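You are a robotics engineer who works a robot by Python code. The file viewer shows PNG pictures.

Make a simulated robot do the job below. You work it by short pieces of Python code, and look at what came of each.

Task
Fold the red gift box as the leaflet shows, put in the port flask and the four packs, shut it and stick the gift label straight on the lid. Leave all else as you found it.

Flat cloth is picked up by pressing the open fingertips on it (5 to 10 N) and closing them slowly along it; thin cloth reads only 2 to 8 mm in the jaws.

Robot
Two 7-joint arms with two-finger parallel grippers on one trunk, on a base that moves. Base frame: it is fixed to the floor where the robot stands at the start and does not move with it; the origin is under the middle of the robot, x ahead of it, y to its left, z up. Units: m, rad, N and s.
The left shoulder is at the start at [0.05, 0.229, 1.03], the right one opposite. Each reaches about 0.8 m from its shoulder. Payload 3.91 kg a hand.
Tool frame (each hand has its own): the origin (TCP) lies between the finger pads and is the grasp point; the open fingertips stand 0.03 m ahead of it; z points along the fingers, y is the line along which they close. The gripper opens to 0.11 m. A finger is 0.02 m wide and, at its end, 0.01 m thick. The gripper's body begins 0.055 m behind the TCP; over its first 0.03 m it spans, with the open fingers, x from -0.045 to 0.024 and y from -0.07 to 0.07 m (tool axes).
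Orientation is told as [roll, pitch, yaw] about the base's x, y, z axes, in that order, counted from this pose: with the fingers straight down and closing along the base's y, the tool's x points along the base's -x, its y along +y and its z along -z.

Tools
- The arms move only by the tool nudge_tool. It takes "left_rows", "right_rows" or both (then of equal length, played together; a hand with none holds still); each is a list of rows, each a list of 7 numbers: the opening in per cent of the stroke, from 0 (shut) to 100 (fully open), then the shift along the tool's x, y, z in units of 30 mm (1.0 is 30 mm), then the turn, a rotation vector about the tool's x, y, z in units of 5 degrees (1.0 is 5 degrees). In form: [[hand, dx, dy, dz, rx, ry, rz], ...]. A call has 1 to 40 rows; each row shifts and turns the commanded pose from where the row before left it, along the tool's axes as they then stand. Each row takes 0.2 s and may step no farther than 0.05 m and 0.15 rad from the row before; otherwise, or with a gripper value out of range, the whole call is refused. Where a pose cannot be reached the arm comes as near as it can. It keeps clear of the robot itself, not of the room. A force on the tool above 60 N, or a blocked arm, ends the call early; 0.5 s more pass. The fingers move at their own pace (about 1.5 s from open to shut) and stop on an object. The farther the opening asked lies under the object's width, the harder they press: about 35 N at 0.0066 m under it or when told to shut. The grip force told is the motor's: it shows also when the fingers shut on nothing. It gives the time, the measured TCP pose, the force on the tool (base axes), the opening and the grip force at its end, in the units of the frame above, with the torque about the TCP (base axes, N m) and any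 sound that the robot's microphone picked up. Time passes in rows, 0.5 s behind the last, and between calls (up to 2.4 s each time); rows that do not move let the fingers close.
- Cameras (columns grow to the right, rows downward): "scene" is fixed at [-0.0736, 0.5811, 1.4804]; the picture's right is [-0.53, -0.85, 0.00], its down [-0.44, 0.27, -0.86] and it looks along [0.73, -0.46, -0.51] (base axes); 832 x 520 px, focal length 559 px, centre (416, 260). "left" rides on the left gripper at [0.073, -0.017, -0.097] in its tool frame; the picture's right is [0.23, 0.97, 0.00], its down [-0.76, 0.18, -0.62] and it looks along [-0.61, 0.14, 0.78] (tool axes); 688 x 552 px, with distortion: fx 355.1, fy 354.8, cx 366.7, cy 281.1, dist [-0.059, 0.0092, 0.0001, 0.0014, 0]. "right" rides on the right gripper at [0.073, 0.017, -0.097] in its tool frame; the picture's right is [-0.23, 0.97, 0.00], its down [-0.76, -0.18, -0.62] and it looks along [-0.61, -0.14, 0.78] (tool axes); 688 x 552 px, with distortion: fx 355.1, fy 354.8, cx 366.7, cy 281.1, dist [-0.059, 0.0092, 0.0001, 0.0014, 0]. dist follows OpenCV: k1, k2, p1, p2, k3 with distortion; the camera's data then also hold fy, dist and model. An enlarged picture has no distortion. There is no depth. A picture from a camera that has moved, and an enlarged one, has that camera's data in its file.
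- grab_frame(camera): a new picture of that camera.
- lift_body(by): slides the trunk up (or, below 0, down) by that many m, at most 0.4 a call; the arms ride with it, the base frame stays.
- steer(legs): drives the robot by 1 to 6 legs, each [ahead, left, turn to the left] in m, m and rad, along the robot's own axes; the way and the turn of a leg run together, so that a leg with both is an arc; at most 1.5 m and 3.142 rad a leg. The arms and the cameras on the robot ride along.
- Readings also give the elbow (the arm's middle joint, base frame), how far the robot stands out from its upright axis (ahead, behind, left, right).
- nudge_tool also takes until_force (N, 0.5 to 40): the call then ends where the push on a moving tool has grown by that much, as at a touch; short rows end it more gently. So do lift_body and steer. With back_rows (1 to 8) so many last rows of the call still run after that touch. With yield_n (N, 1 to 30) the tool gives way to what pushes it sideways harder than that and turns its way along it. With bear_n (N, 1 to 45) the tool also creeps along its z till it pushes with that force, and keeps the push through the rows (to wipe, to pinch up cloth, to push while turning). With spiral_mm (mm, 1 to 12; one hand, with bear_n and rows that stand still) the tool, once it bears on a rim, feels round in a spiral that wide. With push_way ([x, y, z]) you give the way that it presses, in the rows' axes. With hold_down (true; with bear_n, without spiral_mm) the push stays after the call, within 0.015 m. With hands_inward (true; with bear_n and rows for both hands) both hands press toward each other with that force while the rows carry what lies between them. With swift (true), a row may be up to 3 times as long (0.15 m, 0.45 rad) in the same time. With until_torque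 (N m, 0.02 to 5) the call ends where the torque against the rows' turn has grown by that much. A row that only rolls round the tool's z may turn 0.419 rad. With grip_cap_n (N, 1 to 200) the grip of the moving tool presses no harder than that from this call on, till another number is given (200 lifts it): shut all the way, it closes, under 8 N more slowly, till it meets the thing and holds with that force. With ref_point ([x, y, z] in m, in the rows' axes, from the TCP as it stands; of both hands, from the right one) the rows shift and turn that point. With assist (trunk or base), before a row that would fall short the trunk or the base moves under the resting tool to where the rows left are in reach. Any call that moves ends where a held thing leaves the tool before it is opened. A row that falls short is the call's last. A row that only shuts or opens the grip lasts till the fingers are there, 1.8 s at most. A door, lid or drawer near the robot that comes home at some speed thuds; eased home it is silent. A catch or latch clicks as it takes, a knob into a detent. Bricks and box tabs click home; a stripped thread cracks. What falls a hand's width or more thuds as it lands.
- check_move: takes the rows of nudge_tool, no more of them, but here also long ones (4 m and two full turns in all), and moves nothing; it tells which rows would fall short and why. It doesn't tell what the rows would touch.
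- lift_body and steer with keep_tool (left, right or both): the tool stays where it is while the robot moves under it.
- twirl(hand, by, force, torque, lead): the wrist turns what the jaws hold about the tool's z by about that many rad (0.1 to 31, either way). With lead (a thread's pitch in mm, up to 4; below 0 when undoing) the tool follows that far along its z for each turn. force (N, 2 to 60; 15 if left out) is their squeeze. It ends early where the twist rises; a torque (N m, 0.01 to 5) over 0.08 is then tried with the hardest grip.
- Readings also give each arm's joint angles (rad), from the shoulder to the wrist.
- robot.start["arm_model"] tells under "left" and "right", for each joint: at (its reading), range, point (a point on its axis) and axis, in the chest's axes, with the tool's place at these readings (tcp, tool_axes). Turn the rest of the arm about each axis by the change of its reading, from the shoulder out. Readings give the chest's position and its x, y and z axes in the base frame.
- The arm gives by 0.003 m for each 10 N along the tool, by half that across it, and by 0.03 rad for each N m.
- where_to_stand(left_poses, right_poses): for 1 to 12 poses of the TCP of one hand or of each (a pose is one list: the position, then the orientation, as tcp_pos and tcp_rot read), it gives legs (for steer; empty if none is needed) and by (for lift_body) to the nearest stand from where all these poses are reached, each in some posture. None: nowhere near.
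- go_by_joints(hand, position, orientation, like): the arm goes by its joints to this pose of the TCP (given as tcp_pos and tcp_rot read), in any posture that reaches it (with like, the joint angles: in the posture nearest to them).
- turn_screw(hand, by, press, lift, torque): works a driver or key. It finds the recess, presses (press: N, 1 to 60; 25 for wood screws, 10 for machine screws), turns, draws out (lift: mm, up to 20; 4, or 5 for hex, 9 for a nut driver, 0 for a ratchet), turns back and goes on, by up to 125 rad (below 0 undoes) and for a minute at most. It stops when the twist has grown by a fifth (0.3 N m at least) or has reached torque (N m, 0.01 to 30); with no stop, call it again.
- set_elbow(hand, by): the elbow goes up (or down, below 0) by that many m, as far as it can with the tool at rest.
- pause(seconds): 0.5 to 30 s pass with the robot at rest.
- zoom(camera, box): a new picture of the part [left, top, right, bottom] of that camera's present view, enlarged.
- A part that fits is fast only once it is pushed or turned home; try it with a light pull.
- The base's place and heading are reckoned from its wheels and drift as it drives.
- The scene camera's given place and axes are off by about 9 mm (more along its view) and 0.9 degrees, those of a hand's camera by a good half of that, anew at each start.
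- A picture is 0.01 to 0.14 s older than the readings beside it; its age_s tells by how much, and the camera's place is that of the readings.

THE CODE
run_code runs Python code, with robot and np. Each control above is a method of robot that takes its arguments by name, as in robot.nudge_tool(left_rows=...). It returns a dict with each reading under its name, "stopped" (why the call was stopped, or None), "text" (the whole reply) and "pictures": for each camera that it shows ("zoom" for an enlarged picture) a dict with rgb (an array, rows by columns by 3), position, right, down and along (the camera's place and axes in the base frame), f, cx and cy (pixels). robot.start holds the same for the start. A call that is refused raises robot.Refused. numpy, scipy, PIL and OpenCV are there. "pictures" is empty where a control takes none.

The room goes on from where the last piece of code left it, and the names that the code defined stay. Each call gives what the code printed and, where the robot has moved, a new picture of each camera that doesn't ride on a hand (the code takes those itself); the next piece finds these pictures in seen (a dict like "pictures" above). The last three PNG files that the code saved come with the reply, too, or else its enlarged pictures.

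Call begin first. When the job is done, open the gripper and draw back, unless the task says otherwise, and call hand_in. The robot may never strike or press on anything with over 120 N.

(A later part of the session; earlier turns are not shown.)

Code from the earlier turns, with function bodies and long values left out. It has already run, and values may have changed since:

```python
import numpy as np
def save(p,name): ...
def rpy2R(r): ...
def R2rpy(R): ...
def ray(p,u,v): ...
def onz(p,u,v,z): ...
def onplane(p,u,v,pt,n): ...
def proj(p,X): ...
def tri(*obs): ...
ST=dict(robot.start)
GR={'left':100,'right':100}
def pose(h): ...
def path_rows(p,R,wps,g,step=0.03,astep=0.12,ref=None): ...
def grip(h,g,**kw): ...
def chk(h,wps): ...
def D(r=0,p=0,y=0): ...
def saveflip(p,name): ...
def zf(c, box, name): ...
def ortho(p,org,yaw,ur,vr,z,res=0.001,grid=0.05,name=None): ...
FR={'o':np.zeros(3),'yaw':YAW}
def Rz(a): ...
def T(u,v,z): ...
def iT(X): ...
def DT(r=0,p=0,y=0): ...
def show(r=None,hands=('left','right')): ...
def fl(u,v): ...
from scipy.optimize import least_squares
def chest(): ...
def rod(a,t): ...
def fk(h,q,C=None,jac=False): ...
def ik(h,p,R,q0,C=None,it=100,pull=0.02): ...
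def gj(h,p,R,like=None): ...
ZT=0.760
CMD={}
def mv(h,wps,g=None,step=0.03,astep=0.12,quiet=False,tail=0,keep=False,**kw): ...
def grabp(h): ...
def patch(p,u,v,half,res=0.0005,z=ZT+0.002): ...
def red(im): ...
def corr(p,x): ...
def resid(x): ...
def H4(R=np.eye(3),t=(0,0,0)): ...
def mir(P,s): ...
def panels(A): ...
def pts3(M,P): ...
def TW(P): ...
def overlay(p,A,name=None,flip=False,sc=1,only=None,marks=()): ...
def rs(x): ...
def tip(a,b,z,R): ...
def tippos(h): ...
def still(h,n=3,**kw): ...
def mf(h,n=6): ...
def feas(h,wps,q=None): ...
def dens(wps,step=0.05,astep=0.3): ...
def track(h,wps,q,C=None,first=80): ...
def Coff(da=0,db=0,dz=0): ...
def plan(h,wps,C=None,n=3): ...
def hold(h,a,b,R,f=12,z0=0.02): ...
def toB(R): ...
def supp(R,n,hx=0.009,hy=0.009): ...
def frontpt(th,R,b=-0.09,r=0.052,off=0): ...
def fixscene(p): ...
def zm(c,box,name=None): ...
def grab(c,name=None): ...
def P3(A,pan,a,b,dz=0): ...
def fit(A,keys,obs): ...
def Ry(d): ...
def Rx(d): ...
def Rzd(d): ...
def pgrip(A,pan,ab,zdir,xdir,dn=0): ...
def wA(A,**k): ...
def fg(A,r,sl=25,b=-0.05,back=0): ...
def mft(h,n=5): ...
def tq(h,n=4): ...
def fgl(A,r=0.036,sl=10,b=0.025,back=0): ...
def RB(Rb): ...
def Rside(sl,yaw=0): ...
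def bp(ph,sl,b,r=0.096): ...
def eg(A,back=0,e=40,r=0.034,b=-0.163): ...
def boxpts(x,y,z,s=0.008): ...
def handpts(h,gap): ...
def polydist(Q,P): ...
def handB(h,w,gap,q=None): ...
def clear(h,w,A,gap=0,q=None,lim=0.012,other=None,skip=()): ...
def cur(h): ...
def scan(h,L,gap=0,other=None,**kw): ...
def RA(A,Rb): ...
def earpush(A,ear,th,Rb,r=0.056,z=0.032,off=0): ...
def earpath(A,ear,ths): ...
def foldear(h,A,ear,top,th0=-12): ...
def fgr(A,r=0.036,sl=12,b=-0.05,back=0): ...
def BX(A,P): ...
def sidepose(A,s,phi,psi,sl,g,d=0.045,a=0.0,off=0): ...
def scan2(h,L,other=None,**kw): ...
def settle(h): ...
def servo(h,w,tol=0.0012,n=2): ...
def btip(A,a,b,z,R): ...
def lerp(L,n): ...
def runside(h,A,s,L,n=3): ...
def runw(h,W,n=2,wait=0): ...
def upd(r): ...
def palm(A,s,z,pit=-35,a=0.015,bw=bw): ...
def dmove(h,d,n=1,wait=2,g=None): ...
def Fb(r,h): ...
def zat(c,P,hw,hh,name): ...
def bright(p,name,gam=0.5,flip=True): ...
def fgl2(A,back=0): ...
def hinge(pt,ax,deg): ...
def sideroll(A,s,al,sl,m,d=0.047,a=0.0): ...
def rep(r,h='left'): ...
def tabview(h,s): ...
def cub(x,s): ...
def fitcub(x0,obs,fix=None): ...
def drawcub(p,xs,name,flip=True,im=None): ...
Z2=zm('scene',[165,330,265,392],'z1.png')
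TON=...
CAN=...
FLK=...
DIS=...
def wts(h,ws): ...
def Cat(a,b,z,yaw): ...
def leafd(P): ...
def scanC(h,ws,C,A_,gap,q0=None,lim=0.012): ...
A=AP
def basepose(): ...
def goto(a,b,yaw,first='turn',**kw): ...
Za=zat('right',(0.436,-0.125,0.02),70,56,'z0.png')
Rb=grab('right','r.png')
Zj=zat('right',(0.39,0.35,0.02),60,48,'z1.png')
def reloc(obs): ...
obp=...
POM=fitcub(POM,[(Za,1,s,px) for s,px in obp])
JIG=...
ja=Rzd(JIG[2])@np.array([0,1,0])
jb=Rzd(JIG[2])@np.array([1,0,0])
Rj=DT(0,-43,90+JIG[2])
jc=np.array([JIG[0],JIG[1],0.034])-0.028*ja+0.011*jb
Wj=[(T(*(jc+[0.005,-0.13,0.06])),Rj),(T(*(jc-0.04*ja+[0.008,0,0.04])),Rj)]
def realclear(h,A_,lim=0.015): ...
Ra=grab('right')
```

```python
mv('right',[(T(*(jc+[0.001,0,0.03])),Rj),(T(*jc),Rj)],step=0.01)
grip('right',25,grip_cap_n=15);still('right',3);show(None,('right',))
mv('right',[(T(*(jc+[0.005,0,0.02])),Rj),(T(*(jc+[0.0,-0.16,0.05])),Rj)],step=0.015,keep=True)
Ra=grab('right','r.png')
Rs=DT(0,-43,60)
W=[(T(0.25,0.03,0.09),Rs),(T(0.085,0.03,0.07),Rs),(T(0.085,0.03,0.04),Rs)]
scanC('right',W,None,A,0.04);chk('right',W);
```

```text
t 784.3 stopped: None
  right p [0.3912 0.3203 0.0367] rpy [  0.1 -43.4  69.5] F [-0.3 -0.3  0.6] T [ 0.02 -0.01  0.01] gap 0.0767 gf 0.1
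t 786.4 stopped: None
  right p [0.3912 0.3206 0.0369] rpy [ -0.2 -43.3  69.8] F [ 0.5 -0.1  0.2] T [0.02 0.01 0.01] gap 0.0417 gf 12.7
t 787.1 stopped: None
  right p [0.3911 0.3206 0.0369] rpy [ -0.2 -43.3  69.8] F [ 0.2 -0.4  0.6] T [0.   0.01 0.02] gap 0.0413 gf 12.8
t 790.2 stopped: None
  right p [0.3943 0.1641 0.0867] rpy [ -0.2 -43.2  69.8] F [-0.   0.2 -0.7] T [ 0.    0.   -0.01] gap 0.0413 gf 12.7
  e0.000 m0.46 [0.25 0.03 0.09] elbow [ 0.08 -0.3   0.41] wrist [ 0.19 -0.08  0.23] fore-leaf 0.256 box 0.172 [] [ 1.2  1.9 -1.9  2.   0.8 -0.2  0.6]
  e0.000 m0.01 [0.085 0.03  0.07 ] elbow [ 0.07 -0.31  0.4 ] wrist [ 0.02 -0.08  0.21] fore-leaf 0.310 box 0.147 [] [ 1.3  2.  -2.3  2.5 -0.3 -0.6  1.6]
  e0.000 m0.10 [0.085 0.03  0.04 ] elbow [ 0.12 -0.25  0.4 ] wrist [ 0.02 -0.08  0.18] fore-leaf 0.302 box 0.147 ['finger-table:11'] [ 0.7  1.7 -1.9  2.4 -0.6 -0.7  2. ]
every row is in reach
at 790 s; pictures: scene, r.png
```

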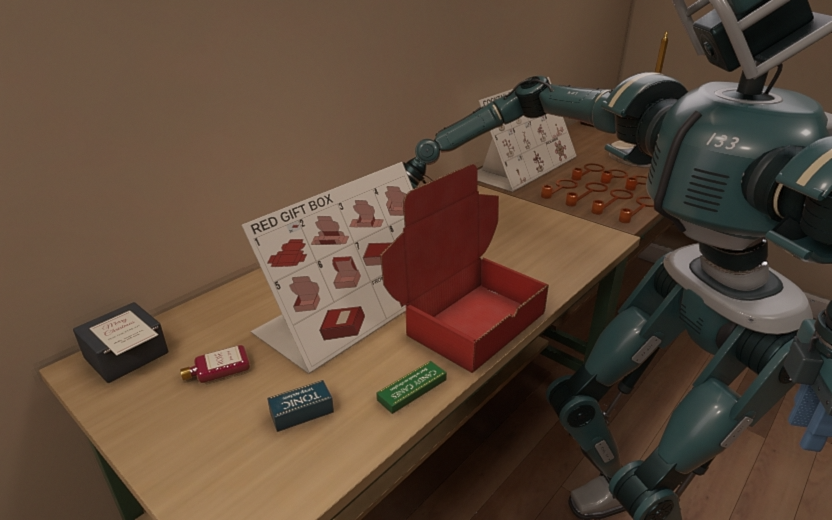

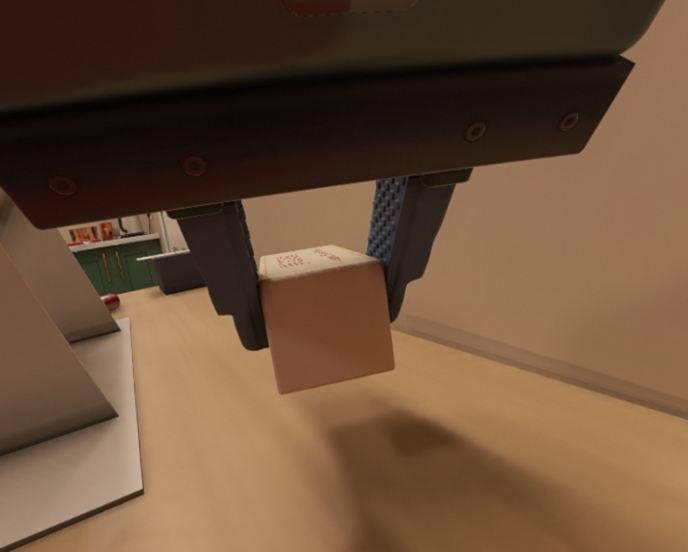

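```python
Rs=DT(0,-43,75)
mv('right',[(T(0.25,0.03,0.09),Rs),(T(0.105,0.01,0.06),Rs),(T(0.105,0.01,0.045),Rs)],step=0.02,quiet=True)
r=mv('right',[(T(0.105,0.01,0.030),Rs)],step=0.002,until_force=2.5)
p,R=pose('right');JS=np.r_[iT(p)[:2]+0.031*np.array([np.cos(np.radians(75)),np.sin(np.radians(75))]),75-90,JIG[3:]]
grip('right',65)
mv('right',[(p-0.07*R[:,2]+[0,0,0.02],R)],quiet=True,tail=1)
Ra=grab('right');drawcub(Ra,[JS],'r0.png')
Rp=DT(0,-8,90+POM[2])
Rp=RB(Ry(-12)@D(0,0,90+POM[2]))
W=[(T(0.25,-0.08,0.14),DT(0,-20,80)),(T(POM[0]-0.015,POM[1],0.11),Rp),(T(POM[0],POM[1],0.04),Rp)]
Rp=DT(0,0,90+POM[2]);W=[(T(0.25,-0.08,0.14),DT(0,-20,80)),(T(POM[0],POM[1],0.10),Rp),(T(POM[0],POM[1],0.04),Rp)]
scanC('right',W,None,A,0.07);chk('right',W);
```

```text
t 796.1 stopped: stopped in row 6 (right hand): the force on the tool changed by as much as was asked; the commanded pose now lies on the row's line, as far along as the tool got
  right p [0.1034 0.009  0.036 ] rpy [ -0.1 -43.3  75.1] F [0.5 0.8 0.2] T [-0.   -0.04 -0.01] gap 0.0413 gf 12.3
  ## stopped in row 6 (right hand): the force on the tool changed by as much as was asked; the commanded pose now lies on the row's line, as far along as the tool got
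t 796.8 stopped: None
  right p [0.1037 0.0082 0.0379] rpy [ -0.1 -43.3  75.1] F [-0.7  0.4  1. ] T [-0.01  0.01  0.  ] gap 0.0715 gf 0.1
  e0.000 m0.22 [ 0.25 -0.08  0.14] elbow [ 0.1  -0.15  0.58] wrist [ 0.24 -0.14  0.32] fore-leaf 0.318 box 0.266 [] [-0.2  2.3 -1.1  1.9  0.5  0.5  1.1]
  e0.000 m0.22 [ 0.436 -0.132  0.1  ] elbow [ 0.17 -0.14  0.43] wrist [ 0.44 -0.13  0.29] fore-leaf 0.315 box 0.241 [] [-0.9  1.9 -0.3  0.8 -0.4  1.   1.6]
  e0.127 m0.01 [ 0.436 -0.132  0.04 ] elbow [ 0.17 -0.13  0.41] wrist [ 0.44 -0.12  0.28] fore-leaf 0.301 box 0.232 ['finger-table:10'] [-1.1  1.9  0.   0.7 -0.3  1.   1.5]
right hand would fall short: row 3 (row 3: joint 1 at its end (1 is at the shoulder); short by 0.029 m and 0.0 rad; another posture of the arm reaches the last pose; with assist the robot looks for a place from which the rows are in reach)
at 799 s; pictures: scene, r0.png
```

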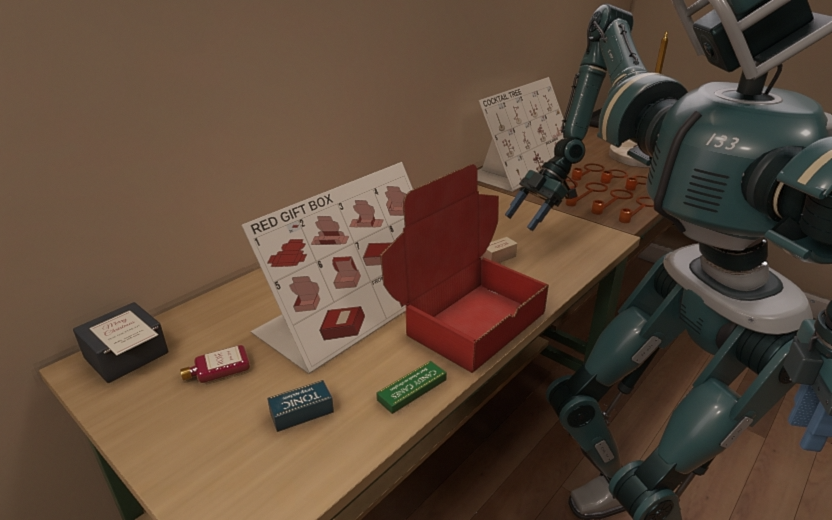

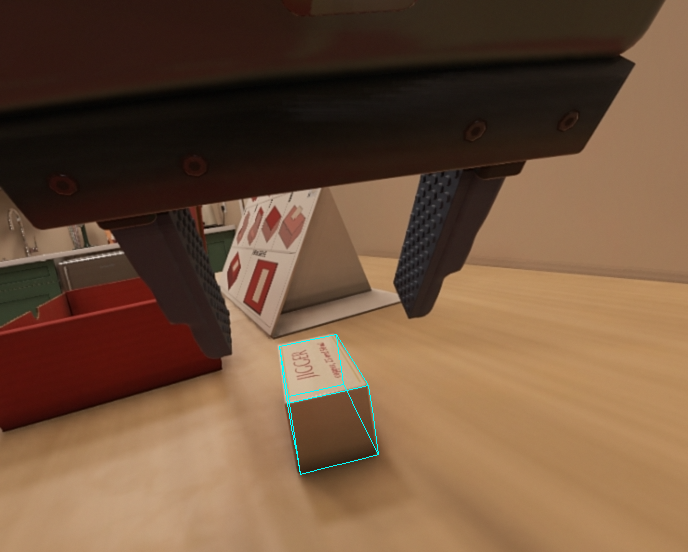

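```python
mv('right',[(T(0.12,-0.08,0.16),DT(0,-35,70)),(T(0.28,-0.13,0.19),DT(0,-20,50))],quiet=True)
print(ST['right_joint angles'])
Rp=DT(0,-15,POM[2]);w=(T(0.37,-0.135,0.16),Rp)
q,e,m,pts=ik('right',*w,np.array([1.5,1.9,-1.7,1.5,1.3,-1.0,0.7]));print(q,e,m)
gj('right',*w,q)
W=[(T(POM[0]-0.022,POM[1]-0.001,0.09),Rp),(T(POM[0]-0.005,POM[1],0.037),Rp)]
scanC('right',W,None,A,0.09);chk('right',W)
mv('right',W[:1],g=90,tail=2)
Ra=grab('right');drawcub(Ra,[POM],'r0.png')
```

```text
[-0.435, 2.557, -1.265, 1.916, 1.033, 0.672, 1.14]
[ 1.217   1.9497 -1.5059  1.581   1.5371 -1.093   0.6552] 1.4256030826300277e-16 0.6159371742262216
t 804.6 stopped: None
  right p [ 0.3697 -0.1358  0.1595] rpy [ -0.2 -15.2   3.5] F [ 0.   0.4 -0.5] T [ 0.01 -0.01 -0.01] gap 0.0715 gf 0.0
  q [1.157, 1.951, -1.471, 1.587, 1.55, -1.07, 0.663]
  e0.000 m0.82 [ 0.414 -0.133  0.09 ] elbow [ 0.12 -0.25  0.4 ] wrist [ 0.36 -0.14  0.27] fore-leaf 0.313 box 0.264 [] [ 1.   1.7 -1.5  1.3  1.7 -0.9  0.5]
  e0.000 m0.96 [ 0.431 -0.132  0.037] elbow [ 0.14 -0.22  0.38] wrist [ 0.38 -0.13  0.22] fore-leaf 0.319 box 0.255 ['finger-table:5'] [ 0.8  1.6 -1.5  1.1  1.8 -0.8  0.5]
every row is in reach
t 805.8 stopped: None
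  right p [ 0.4145 -0.1322  0.093 ] rpy [  0.2 -14.9   3.5] F [-0.9  0.2  0.5] T [ 0.   -0.02  0.05] gap 0.0994 gf 0.1
at 806 s; pictures: scene, r0.png
```

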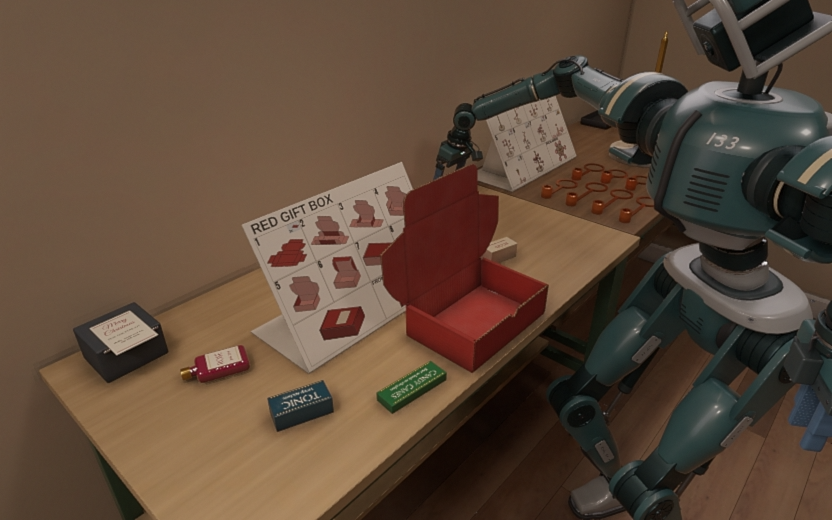

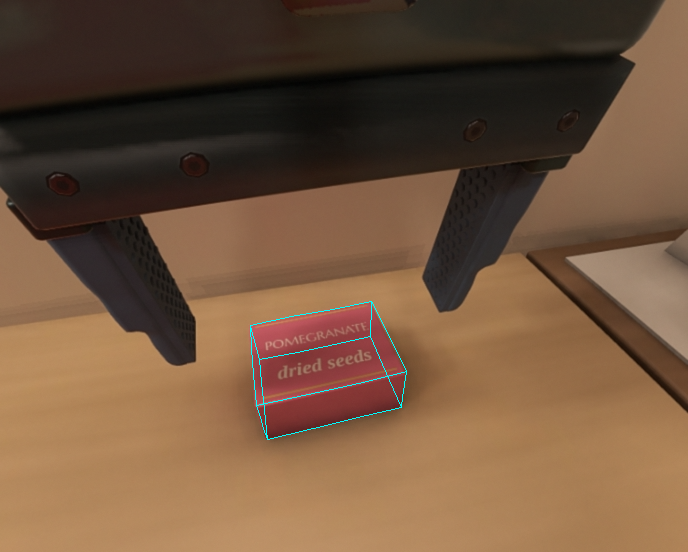

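```python
mv('right',W[1:],step=0.012,quiet=True)
grip('right',50);still('right',3);show(None,('right',))
Rs=DT(0,-15,80)
W=[(T(0.42,-0.13,0.07),Rp),(T(0.25,-0.09,0.08),DT(0,-15,50)),(T(0.10,-0.07,0.06),Rs),(T(0.10,-0.07,0.045),Rs)]
scanC('right',W,None,A,0.07);chk('right',W)
mv('right',W,step=0.02,quiet=True)
r=mv('right',[(T(0.10,-0.07,0.030),Rs)],step=0.002,until_force=2.5)
p,R=pose('right');PS=np.r_[iT(p)[:2]+0.005*np.array([np.cos(np.radians(80)),np.sin(np.radians(80))]),80,POM[3:]]
grip('right',85)
mv('right',[(p+[0,0,0.09],R)],quiet=True,tail=1)
Ra=grab('right');drawcub(Ra,[JS,PS],'r0.png');print(ST['right_joint angles'])
```

```text
t 809.1 stopped: None
  right p [ 0.4294 -0.1299  0.0333] rpy [  0.3 -15.    3. ] F [ 1.1 -0.1  0.3] T [-0.03  0.04  0.01] gap 0.0693 gf 12.8
t 809.8 stopped: None
  right p [ 0.4292 -0.1297  0.0335] rpy [ -0.1 -15.2   2.9] F [-0.6 -0.9  1.3] T [0.   0.   0.01] gap 0.069 gf 13.9
  e0.000 m0.87 [ 0.42 -0.13  0.07] elbow [ 0.13 -0.24  0.4 ] wrist [ 0.37 -0.13  0.25] fore-leaf 0.312 box 0.261 [] [ 1.   1.7 -1.5  1.2  1.7 -0.8  0.5]
  e0.000 m0.53 [ 0.25 -0.09  0.08] elbow [ 0.07 -0.29  0.47] wrist [ 0.22 -0.13  0.26] fore-leaf 0.299 box 0.232 [] [ 0.8  2.  -1.6  2.   1.6 -0.6  0.1]
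  e0.000 m0.14 [ 0.1  -0.07  0.06] elbow [ 0.07 -0.28  0.49] wrist [ 0.09 -0.12  0.24] fore-leaf 0.319 box 0.181 [] [ 0.6  2.1 -1.7  2.4  1.  -0.4  0.2]
  e0.000 m0.17 [ 0.1   -0.07   0.045] elbow [ 0.08 -0.27  0.49] wrist [ 0.09 -0.12  0.23] fore-leaf 0.316 box 0.179 [] [ 0.6  2.  -1.7  2.3  0.8 -0.3  0.4]
every row is in reach
t 816.8 stopped: stopped in row 9 (right hand): the force on the tool changed by as much as was asked; the commanded pose now lies on the row's line, as far along as the tool got
  right p [ 0.0986 -0.0683  0.0326] rpy [  0.2 -14.8  80. ] F [0.6 0.  0. ] T [-0.01 -0.01  0.  ] gap 0.069 gf 13.4
  ## stopped in row 9 (right hand): the force on the tool changed by as much as was asked; the commanded pose now lies on the row's line, as far along as the tool got
t 817.5 stopped: None
  right p [ 0.0986 -0.0683  0.0326] rpy [  0.2 -14.8  80. ] F [0.3 0.1 0.3] T [ 0.03  0.01 -0.01] gap 0.093 gf 0.0
[0.969, 2.3, -1.676, 2.482, 1.417, -0.663, -0.173]
at 819 s; pictures: scene, r0.png
```

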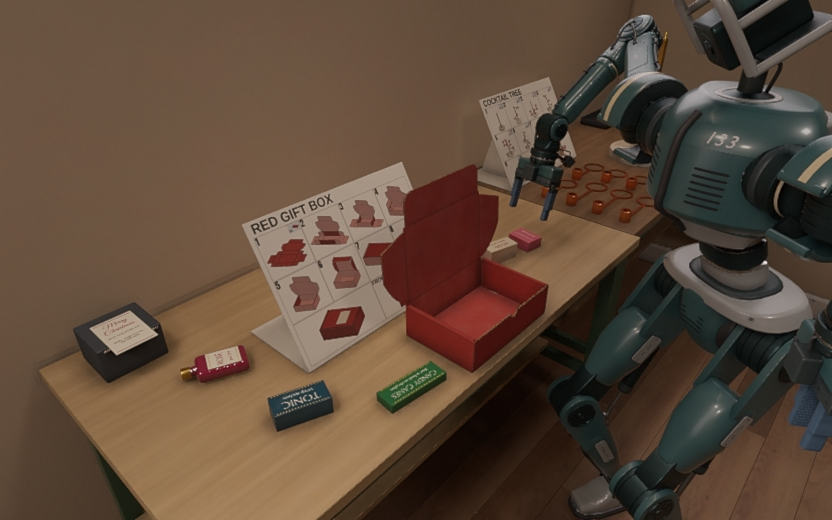

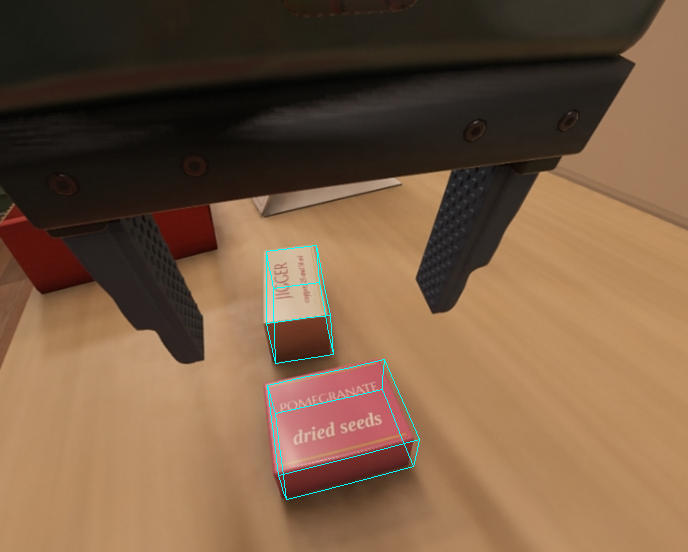

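```python
mv('right',[(T(0.12,-0.10,0.2),DT(0,-10,50))],quiet=True)
goto(-0.60,0.0,60)
goto(-0.60,0.48,-25)
goto(-0.40,0.48,-25)
show()
mv('left',[(T(0.04,0.66,0.22),DT(0,-5,-5))],g=100,tail=3)
La=grab('left');drawcub(La,[TON,CAN,FLK,DIS],'l.png')
```

```text
base [-0.595  0.004 59.961] None []
base [ -0.597   0.465 -25.697] None []
base [ -0.408   0.486 -25.009] None []
t 833.3 stopped: None
  left p [0.0035 0.7614 0.2258] rpy [ -0.    0.2 -53.9] F [-0.   0.3  0.2] T [ 0.01 -0.   -0.02] gap 0.0277 gf 0.2
  right p [-0.4562  0.0043  0.2004] rpy [ -0.2 -10.1 -33.8] F [0.8 0.4 0.5] T [-0.02 -0.01  0.02] gap 0.093 gf 0.1
t 835.6 stopped: None
  left p [0.0422 0.66   0.2212] rpy [ 0.2 -4.9 -4.9] F [-0.1 -0.3 -0.2] T [0.02 0.04 0.02] gap 0.1098 gf 0.1
at 836 s; pictures: scene, l.png
```

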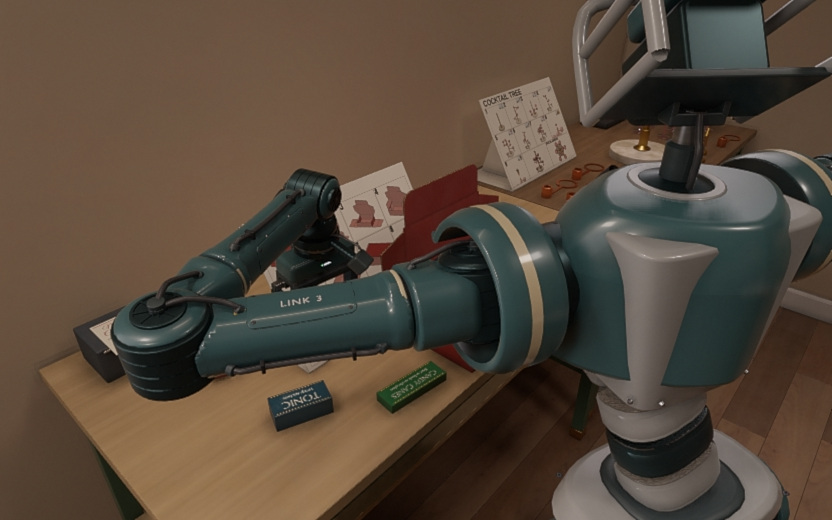

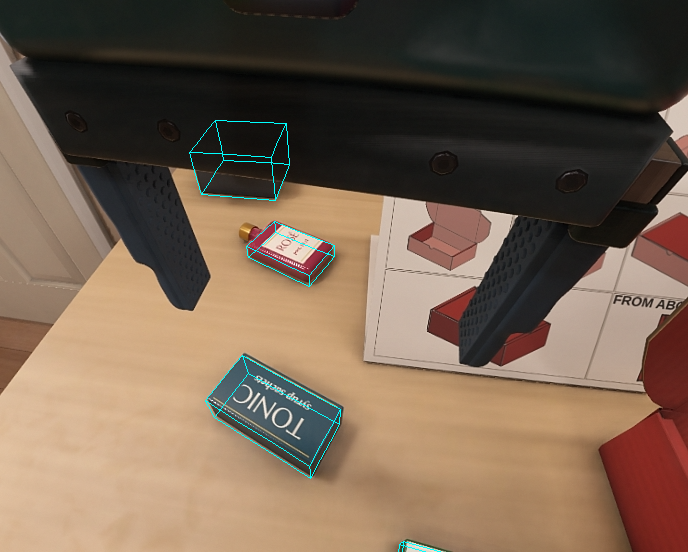

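```python
goto(-0.365,0.486,-25)
mv('left',[(T(-0.03,0.40,0.19),DT(0,-5,-15))],tail=3,quiet=True)
Lb=grab('left');overlay(Lb,A,'l0.png',flip=True,only=['F','Sr','Sl','B','floor','Rl','Rr'])
Rf=DT(0,0,FLK[2]-90)
W=[(T(0.0,0.6,0.2),DT(0,0,-50)),(T(0.2,0.76,0.16),Rf),(T(FLK[0],FLK[1],0.11),Rf),(T(FLK[0],FLK[1],0.033),Rf)]
scanC('left',W,None,A,0.085);chk('left',W)
```

```text
base [ -0.365   0.486 -24.78 ] None []
  e0.000 m0.02 [-0.   0.6  0.2] elbow [-0.01  0.9   0.37] wrist [-0.    0.6   0.39] fore-leaf 0.260 box 0.166 [] [ 1.5  1.3 -1.4  2.5  1.6 -1.6  0.7]
  e0.000 m0.51 [0.2  0.76 0.16] elbow [-0.05  0.93  0.37] wrist [0.2  0.76 0.35] fore-leaf 0.127 box 0.275 [] [ 1.3  1.5 -1.4  1.7  1.5 -1.5 -1.3]
  e0.000 m0.59 [0.273 0.728 0.11 ] elbow [0.01 0.87 0.35] wrist [0.27 0.73 0.3 ] fore-leaf 0.056 box 0.265 [] [ 1.3  1.2 -1.4  1.3  1.5 -1.4 -1.4]
  e0.000 m0.75 [0.273 0.728 0.033] elbow [0.02 0.86 0.32] wrist [0.27 0.73 0.22] fore-leaf 0.049 box 0.250 ['finger-table:3'] [ 1.1  1.1 -1.4  1.2  1.5 -1.3 -1.4]
every row is in reach
at 839 s; pictures: scene, l0.png
```

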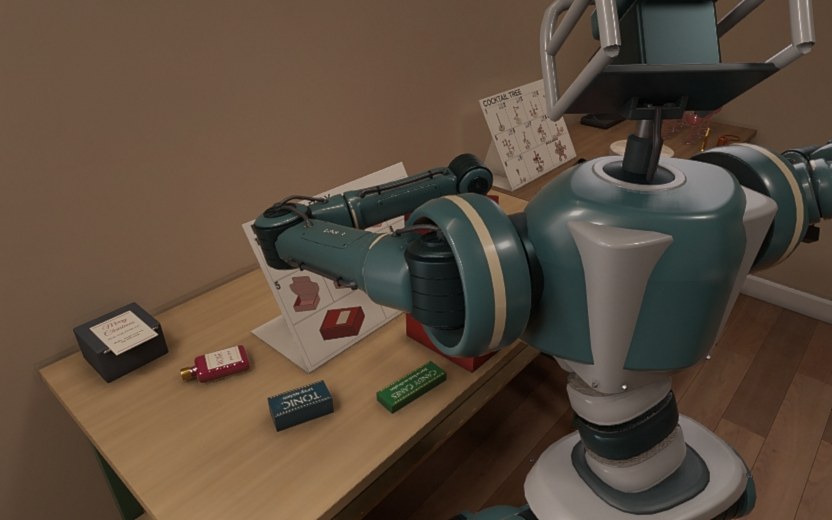

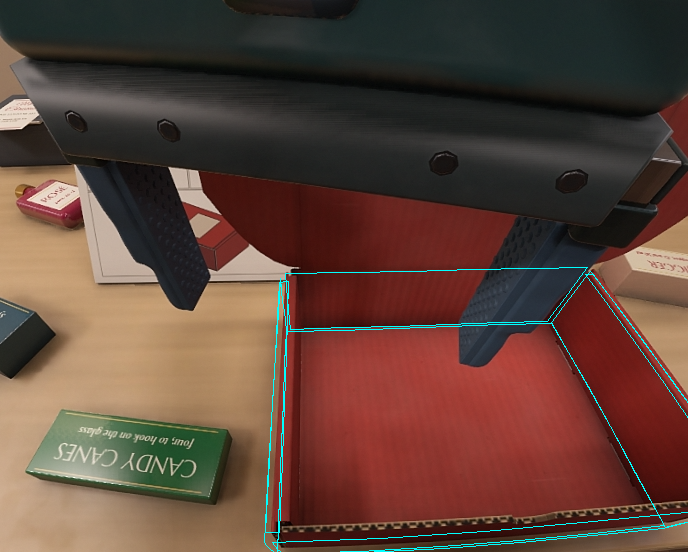

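```python
reloc([(Lb,1,P3(A,'F',-0.157,0.125),(278,528)),(Lb,1,BX(A,(0.083,-0.12,0.003)),(550,323)),(Lb,1,BX(A,(0.083,0.12,0.003)),(299,331)),(Lb,1,P3(A,'F',-0.157,0.0),(529,515)),(Lb,1,(0.133,0.632,0),(95,283))])
CAN=fitcub(CAN,[(Lb,1,(1,1,1),(61,409)),(Lb,1,(1,-1,1),(229,429)),(Lb,1,(-1,-1,1),(211,496)),(Lb,1,(-1,1,1),(25,472)),(Lb,1,(-1,-1,0),(217,504)),(Lb,1,(1,-1,0),(234,439))])
overlay(Lb,A,'l0.png',flip=True,only=['F','Sr','Sl','B','floor','Rl','Rr'])
Rf=DT(0,0,FLK[2]-90)
mv('left',[(T(0.02,0.6,0.17),DT(0,0,-50)),(T(0.2,0.76,0.16),Rf),(T(FLK[0],FLK[1]+0.01,0.13),Rf)],quiet=True,tail=3)
La=grab('left');drawcub(La,[FLK],'l.png');Zf=zat('left',(FLK[0]+0.005,FLK[1]+0.012,0.02),125,100,'z.png')
```

```text
drift [ 0.002  -0.0022 -0.3558] [ 2.8 -2.   5.6  3.4  1.4  5.  -4.1 -1.4 -5.5  0.2 -0.5]
a,b,yaw,W,L,H [-0.0432  0.5332 -6.6109  0.0433  0.1288  0.0208] res [ 0. -0.  1.  0. -0. -1. -0.  1. -1.  0.  0.  0.]
at 844 s; pictures: scene, l0.png, l.png, z.png
```

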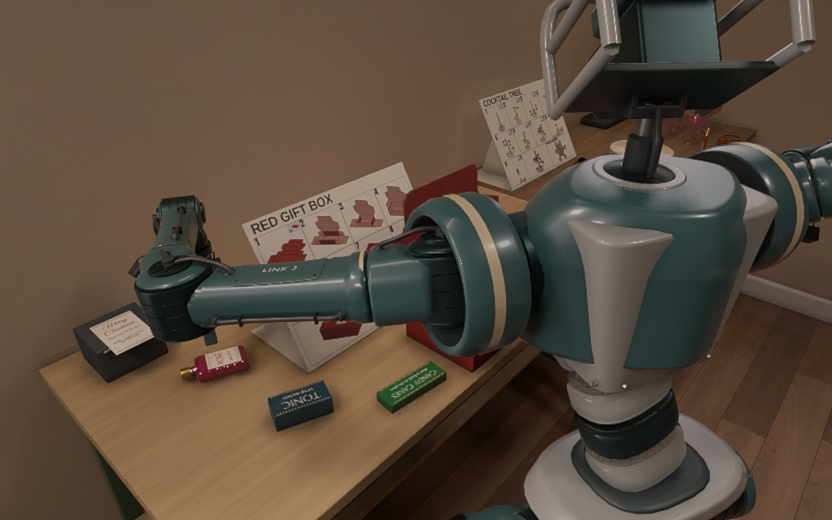

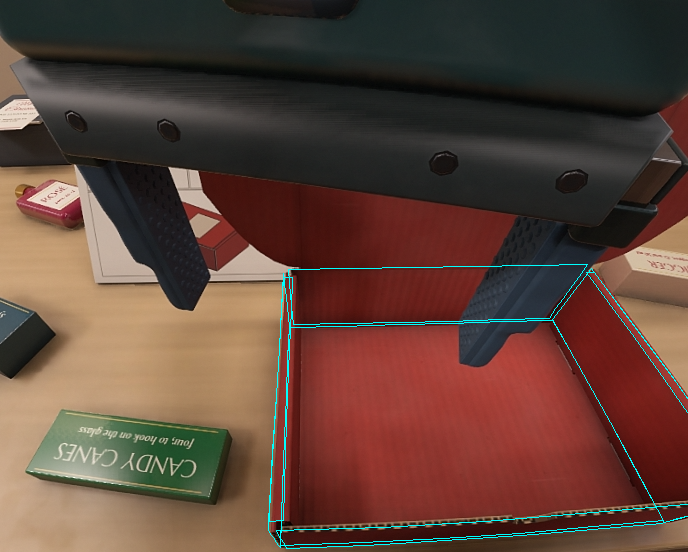

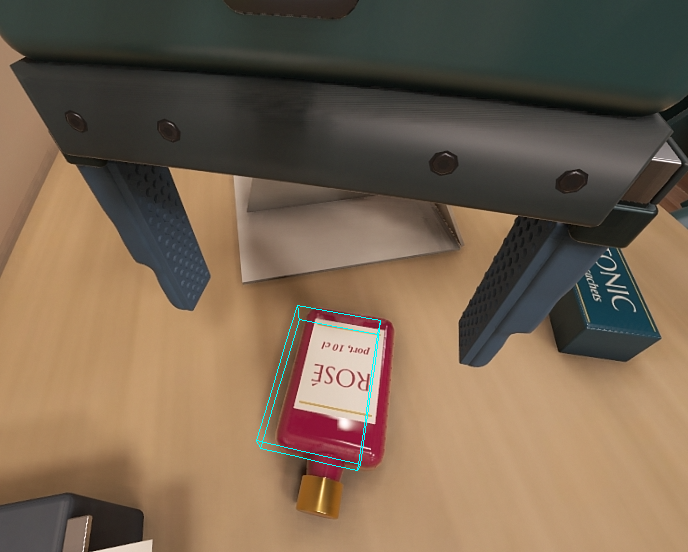

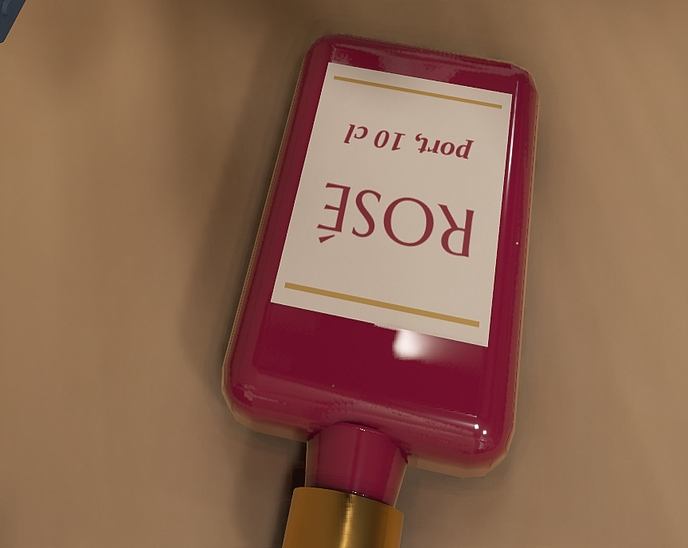

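```python
def pf(p,u,v,z):
    H,W=p['rgb'].shape[:2];return iT(onz(p,W-1-u,H-1-v,ZT+z))
for h_ in(0.022,0.028):
    c=np.array([pf(Zf,*q,h_) for q in[(328,61),(511,93),(488,347),(270,302)]]);d=(c[2]+c[3]-c[0]-c[1])/2
    print(h_,c.mean(0),np.degrees(np.arctan2(-d[0],d[1])),np.linalg.norm(d),np.linalg.norm(c[1]-c[0]))
# triangulate label corners with the scene view for the height
for qs,qz in[((603,135),(328,61)),((638,254),(511,93)),((361,331),(488,347)),((332,207),(270,302))]:
    o,d=ray(Z2,*qs);H,W=Zf['rgb'].shape[:2];X,e=tri((Z2,*qs),(Zf,W-1-qz[0],H-1-qz[1]));print(iT(X),e)
print('sides',pf(Zf,264,225,0.012),pf(Zf,527,270,0.012),'base',pf(Zf,430,47,0.02),'cap',pf(La,317,516,0.008),'shoulder',pf(Zf,270,432,0.006))
```

```text
0.022 [0.2612 0.7262 0.022 ] -22.478624961474083 0.061450027973056105 0.046765292930556764
0.028 [0.2621 0.7287 0.028 ] -22.47862496147411 0.05966829960244647 0.04540934482243264
[0.2719 0.6927 0.0313] [0.0014, 0.0014]
[0.2306 0.7106 0.0311] [0.001, 0.001]
[0.2531 0.7653 0.0324] [0.0009, 0.0009]
[0.2943 0.7479 0.0331] [0.0012, 0.0012]
sides [0.2935 0.7242 0.012 ] [0.2355 0.7469 0.012 ] base [0.2438 0.6886 0.02  ] cap [0.2912 0.7996 0.008 ] shoulder [0.2989 0.7672 0.006 ]
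at 844 s; pictures: none, as the robot has not moved
```

```python
FY=-22.5;fa=Rzd(FY)@np.array([0,1,0]);fc=np.array([0.2635,0.733,0])+0.004*fa
Rf=DT(0,0,FY-90)
def pick(h,c,R,ztip,width,cap=18,op=0.022,zup=0.09):
    mv(h,[tip(c[0],c[1],zup,R)],g=min(100,(width+op)/0.0011),quiet=True)
    servo(h,tip(c[0],c[1],zup,R))
    mv(h,[tip(c[0],c[1],ztip,R)],step=0.012,keep=True,quiet=True,tail=1)
    show(None,(h,))
    GR[h]=max(0,(width-0.012)/0.0011);upd(robot.nudge_tool(**{h+'_rows':[[GR[h],0,0,0,0,0,0]]},grip_cap_n=cap));still(h,3);show(None,(h,))
    return tippos(h)
t0=pick('left',fc,Rf,0.005,0.061,cap=22)
mv('left',[tip(fc[0],fc[1],0.06,Rf)],step=0.012,keep=True);print(mft('left'))
Rb_=RA(A,D(0,0,0))
W=[tip(0.15,0.76,0.12,Rf),tip(0.02,0.62,0.125,DT(0,0,-50)),btip(A,-0.01,0.14,0.125,Rb_),btip(A,0.015,0.063,0.115,Rb_)]
scanC('left',dens([pose('left')]+W,0.08,0.5),None,A,0.061);chk('left',W);
```

```text
t 849.2 stopped: None
  left p [0.2658 0.7369 0.0326] rpy [  -0.1   -0.3 -112.5] F [-0.6  1.  -0.5] T [ 0.01 -0.04 -0.01] gap 0.083 gf 0.0
t 851.2 stopped: None
  left p [0.2657 0.7376 0.0323] rpy [  -0.1   -0.3 -112.5] F [ 0.   0.4 -1. ] T [ 0.09 -0.02  0.03] gap 0.0615 gf 21.3
t 852.6 stopped: None
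  left p [0.2641 0.7371 0.0878] rpy [  -0.2   -0.4 -112.7] F [-0.2  0.1 -1.7] T [ 0.01 -0.01  0.  ] gap 0.0615 gf 21.0
(array([-0.1,  0.1, -2. ]), array([ 0.01,  0.01, -0.05]))
  e0.000 m0.63 [0.264 0.737 0.088] elbow [0.   0.88 0.34] wrist [0.26 0.74 0.28] fore-leaf 0.060 box 0.263 [] [ 1.2  1.2 -1.4  1.3  1.5 -1.4 -1.4]
  e0.000 m0.60 [0.207 0.749 0.119] elbow [-0.04  0.92  0.36] wrist [0.21 0.75 0.31] fore-leaf 0.097 box 0.253 [] [ 1.2  1.4 -1.3  1.6  1.5 -1.4 -1.3]
  e0.000 m0.58 [0.15 0.76 0.15] elbow [-0.08  0.95  0.38] wrist [0.15 0.76 0.34] fore-leaf 0.150 box 0.256 [] [ 1.1  1.6 -1.3  1.9  1.5 -1.4 -1.2]
  e0.000 m0.42 [0.107 0.713 0.152] elbow [-0.08  0.95  0.38] wrist [0.11 0.71 0.34] fore-leaf 0.159 box 0.208 [] [ 1.1  1.6 -1.2  2.1  1.5 -1.4 -0.6]
  e0.000 m0.25 [0.063 0.667 0.153] elbow [-0.06  0.94  0.37] wrist [0.06 0.67 0.34] fore-leaf 0.184 box 0.168 [] [ 1.1  1.5 -1.2  2.3  1.4 -1.5 -0. ]
  e0.000 m0.11 [0.02  0.62  0.155] elbow [-0.03  0.92  0.36] wrist [0.02 0.62 0.35] fore-leaf 0.221 box 0.141 [] [ 1.1  1.4 -1.3  2.4  1.4 -1.5  0.6]
  e0.000 m0.13 [0.006 0.56  0.155] elbow [0.02 0.86 0.35] wrist [0.01 0.56 0.35] fore-leaf 0.231 box 0.111 [] [ 1.3  1.1 -1.5  2.4  1.4 -1.6  1.1]
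  e0.000 m0.21 [-0.008  0.5    0.155] elbow [0.06 0.79 0.37] wrist [-0.01  0.5   0.35] fore-leaf 0.220 box 0.074 [] [ 1.5  0.9 -1.6  2.3  1.4 -1.5  1.6]
  e0.000 m0.32 [-0.022  0.44   0.155] elbow [0.08 0.72 0.38] wrist [-0.02  0.44  0.35] fore-leaf 0.202 box 0.054 [] [ 1.6  0.6 -1.7  2.2  1.5 -1.4  2. ]
  e0.000 m0.47 [-0.009  0.402  0.15 ] elbow [0.08 0.68 0.39] wrist [-0.01  0.4   0.34] fore-leaf 0.193 box 0.032 [] [ 1.6  0.5 -1.7  2.   1.5 -1.4  2. ]
  e0.000 m0.60 [0.003 0.363 0.145] elbow [0.08 0.65 0.39] wrist [0.   0.36 0.34] fore-leaf 0.188 box 0.014 [] [ 1.6  0.4 -1.7  1.9  1.5 -1.4  1.9]
every row is in reach
at 854 s; pictures: scene
```

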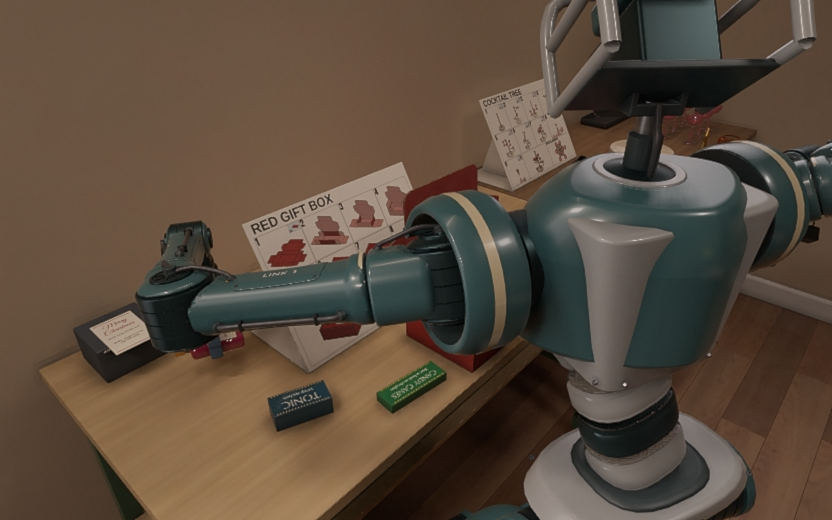

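```python
mv('left',W[:3],step=0.025,keep=True,quiet=True)
r=upd(robot.set_elbow(hand='left',by=0.09));print(iT(ST['left_elbow']),ST['left_joint angles'])
mv('left',[btip(A,0.015,0.063,0.10,Rb_)],step=0.02,quiet=True)
servo('left',btip(A,0.015,0.063,0.10,Rb_))
realclear('left',A,0.03)
La=grab('left');overlay(La,A,'l0.png',flip=True,only=['F','Sr','Sl','B','floor','Rl','Rr'])
```

```text
[0.0771 0.7236 0.3929] [1.611, 0.639, -1.761, 2.185, 1.499, -1.408, 1.974]
['body-L:26', 'body-T:27', 'body-Dl:26', 'wrist-L:27', 'wrist-T:24', 'fore-T:20'] elbow [0.0846 0.6476 0.3804] fore-leaf 0.183
at 864 s; pictures: scene, l0.png
```

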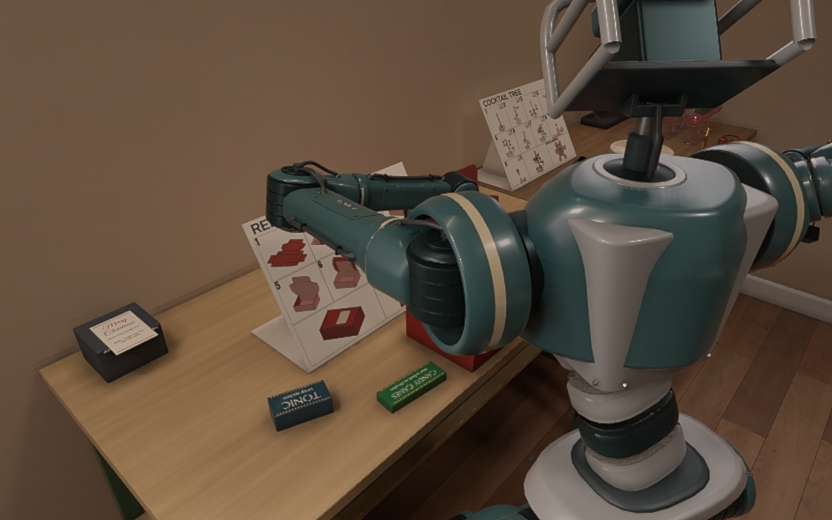

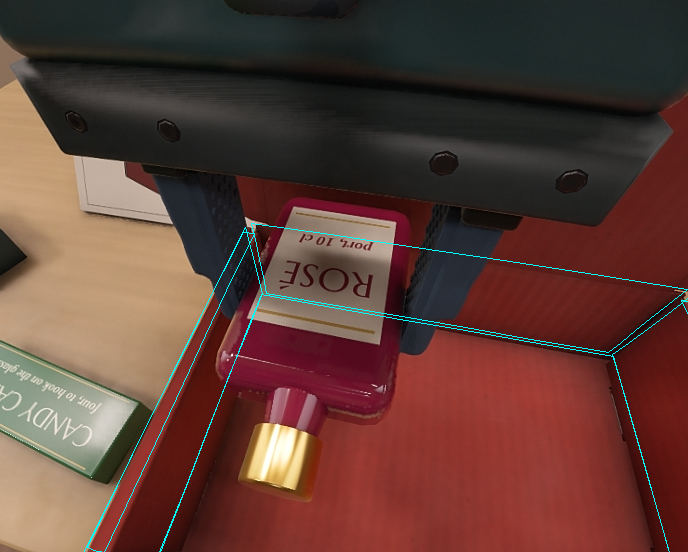

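```python
def place(h,A,a,b,R,zfast,zlow,width,op=0.007):
    mv(h,[btip(A,a,b,zfast,R)],step=0.012,keep=True,quiet=True)
    r=mv(h,[btip(A,a,b,zlow,R)],step=0.002,keep=True,until_force=2.5,quiet=True)
    print('placed tip',tippos(h))
    g=ST[h+'_finger_gap'];grip(h,(g+op)/0.0011);still(h,1)
    p,Rr=pose(h)
    mv(h,[(p+[0,0,0.05],R)],step=0.012,quiet=True)
    mv(h,[btip(A,a-0.015,b,0.125,R)],keep=True,quiet=True,tail=2)
place('left',A,0.016,0.063,Rb_,0.016,-0.002,0.061)
La=grab('left');overlay(La,A,'l0.png',flip=True,only=['F','Sr','Sl','B','floor','Rl','Rr'])
Rt=DT(0,0,TON[2]-90)
mv('left',[btip(A,-0.02,0.16,0.13,Rb_),tip(0.02,0.62,0.13,DT(0,0,-50)),tip(TON[0]-0.005,TON[1]+0.01,0.11,Rt)],g=100,quiet=True,tail=3)
Lt=grab('left');drawcub(Lt,[TON],'l.png')
```

```text
t 867.7 stopped: stopped in row 7 (left hand): the force on the tool changed by as much as was asked; the commanded pose now lies on the row's line, as far along as the tool got
  left p [0.0033 0.3625 0.0366] rpy [-0.1 -0.1  0.3] F [ 0.7 -0.8 -2.6] T [0. 0. 0.] gap 0.0615 gf 20.1
  ## stopped in row 7 (left hand): the force on the tool changed by as much as was asked; the commanded pose now lies on the row's line, as far along as the tool got
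placed tip [0.0033 0.3625 0.0066]
t 868.2 stopped: None
  left p [0.0035 0.3625 0.0366] rpy [-0.1 -0.2  0.4] F [-0.7 -0.2  0.3] T [ 0.    0.   -0.01] gap 0.0685 gf 0.0
at 876 s; pictures: scene, l0.png, l.png
```

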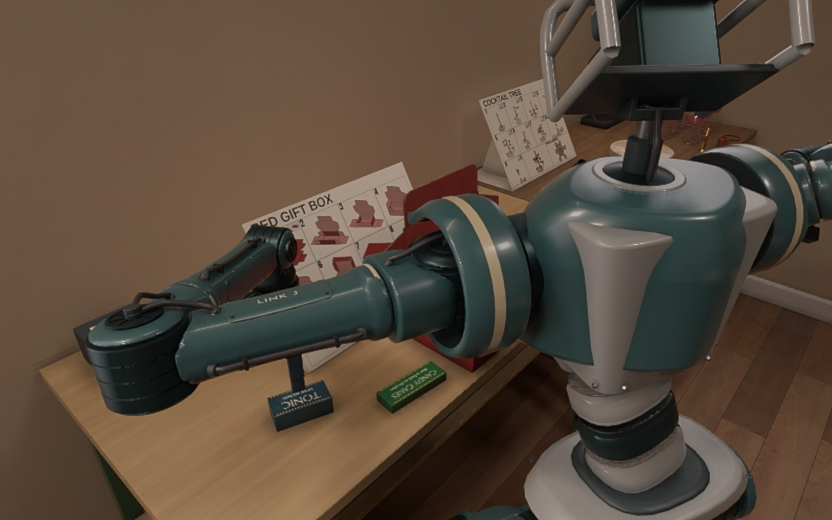

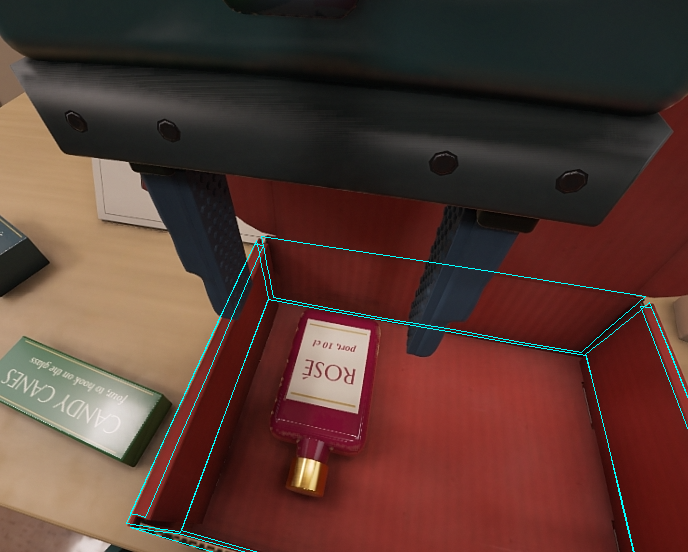

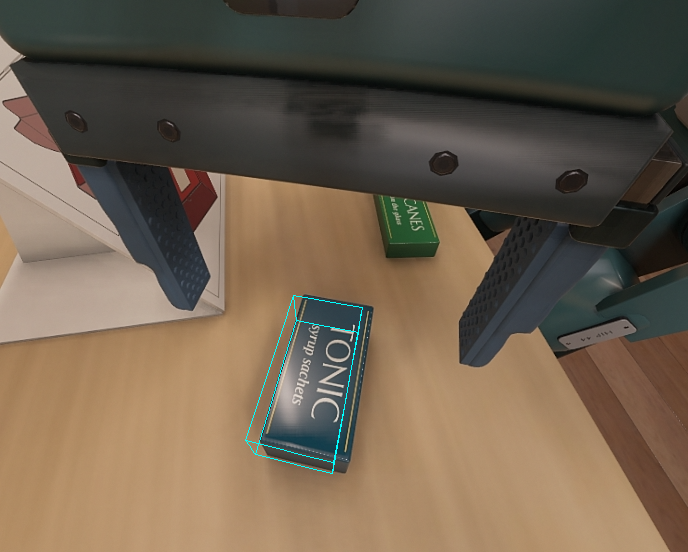

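```python
TON=fitcub(TON,[(Lt,1,(1,-1,1),(303,295)),(Lt,1,(-1,-1,1),(373,305)),(Lt,1,(-1,1,1),(349,462)),(Lt,1,(1,1,1),(260,443)),(Lt,1,(1,1,0),(267,457)),(Lt,1,(-1,1,0),(346,473))],fix=[5])
Rt=DT(0,0,TON[2]-90)
t0=pick('left',TON,Rt,0.016,TON[3],cap=15)
W=[tip(TON[0],TON[1],0.10,Rt),tip(0.02,0.62,0.13,DT(0,0,-50)),btip(A,-0.01,0.14,0.135,Rb_),btip(A,0.0,-0.012,0.125,Rb_),btip(A,0.015,-0.012,0.11,Rb_)]
scanC('left',W,None,A,0.05)
mv('left',W,step=0.025,keep=True,quiet=True);servo('left',W[-1]);realclear('left',A,0.03);print(mft('left'))
La=grab('left');overlay(La,A,'l0.png',flip=True,only=['F','Sr','Sl','B','floor','Rl','Rr'])
```

```text
a,b,yaw,W,L,H [  0.0604   0.7032 -20.9442   0.0486   0.0994   0.0342] res [ 0.  1.  1. -1. -1. -1.  0.  0. -1.  1.  0. -1.]
t 881.1 stopped: None
  left p [0.0606 0.7001 0.0472] rpy [  -0.2   -0.3 -111.2] F [-1.  -1.3 -0.5] T [ 0.01 -0.01  0.  ] gap 0.0706 gf 0.1
t 883.5 stopped: None
  left p [0.0604 0.7003 0.0472] rpy [   0.1   -0.3 -111.2] F [ 0.  -0.2 -1.4] T [0.02 0.   0.01] gap 0.05 gf 13.0
  e0.000 m0.25 [0.06  0.703 0.13 ] elbow [-0.09  0.95  0.38] wrist [0.06 0.7  0.32] fore-leaf 0.184 box 0.188 [] [ 1.3  1.6 -1.6  2.3  1.4 -1.4 -0.8]
  e0.000 m0.10 [0.02 0.62 0.16] elbow [-0.03  0.92  0.37] wrist [0.02 0.62 0.35] fore-leaf 0.223 box 0.145 [] [ 1.3  1.4 -1.5  2.4  1.4 -1.5  0.6]
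  e0.000 m0.31 [-0.022  0.44   0.165] elbow [0.08 0.72 0.38] wrist [-0.02  0.44  0.35] fore-leaf 0.200 box 0.058 [] [ 1.6  0.6 -1.7  2.2  1.5 -1.5  2. ]
  e0.000 m0.57 [-0.012  0.288  0.155] elbow [0.07 0.57 0.39] wrist [-0.01  0.29  0.34] fore-leaf 0.199 box 0.021 [] [ 1.6  0.2 -1.7  1.6  1.6 -1.4  1.9]
  e0.000 m0.57 [0.003 0.288 0.14 ] elbow [0.07 0.58 0.38] wrist [0.   0.29 0.33] fore-leaf 0.194 box 0.005 [] [ 1.6  0.2 -1.7  1.6  1.6 -1.4  1.9]
['body-L:28', 'body-T:29', 'wrist-T:26', 'fore-T:18'] elbow [0.0677 0.5773 0.3625] fore-leaf 0.187
(array([ 0.1,  0.1, -1.8]), array([-0.01,  0.  ,  0.02]))
at 892 s; pictures: scene, l0.png
```

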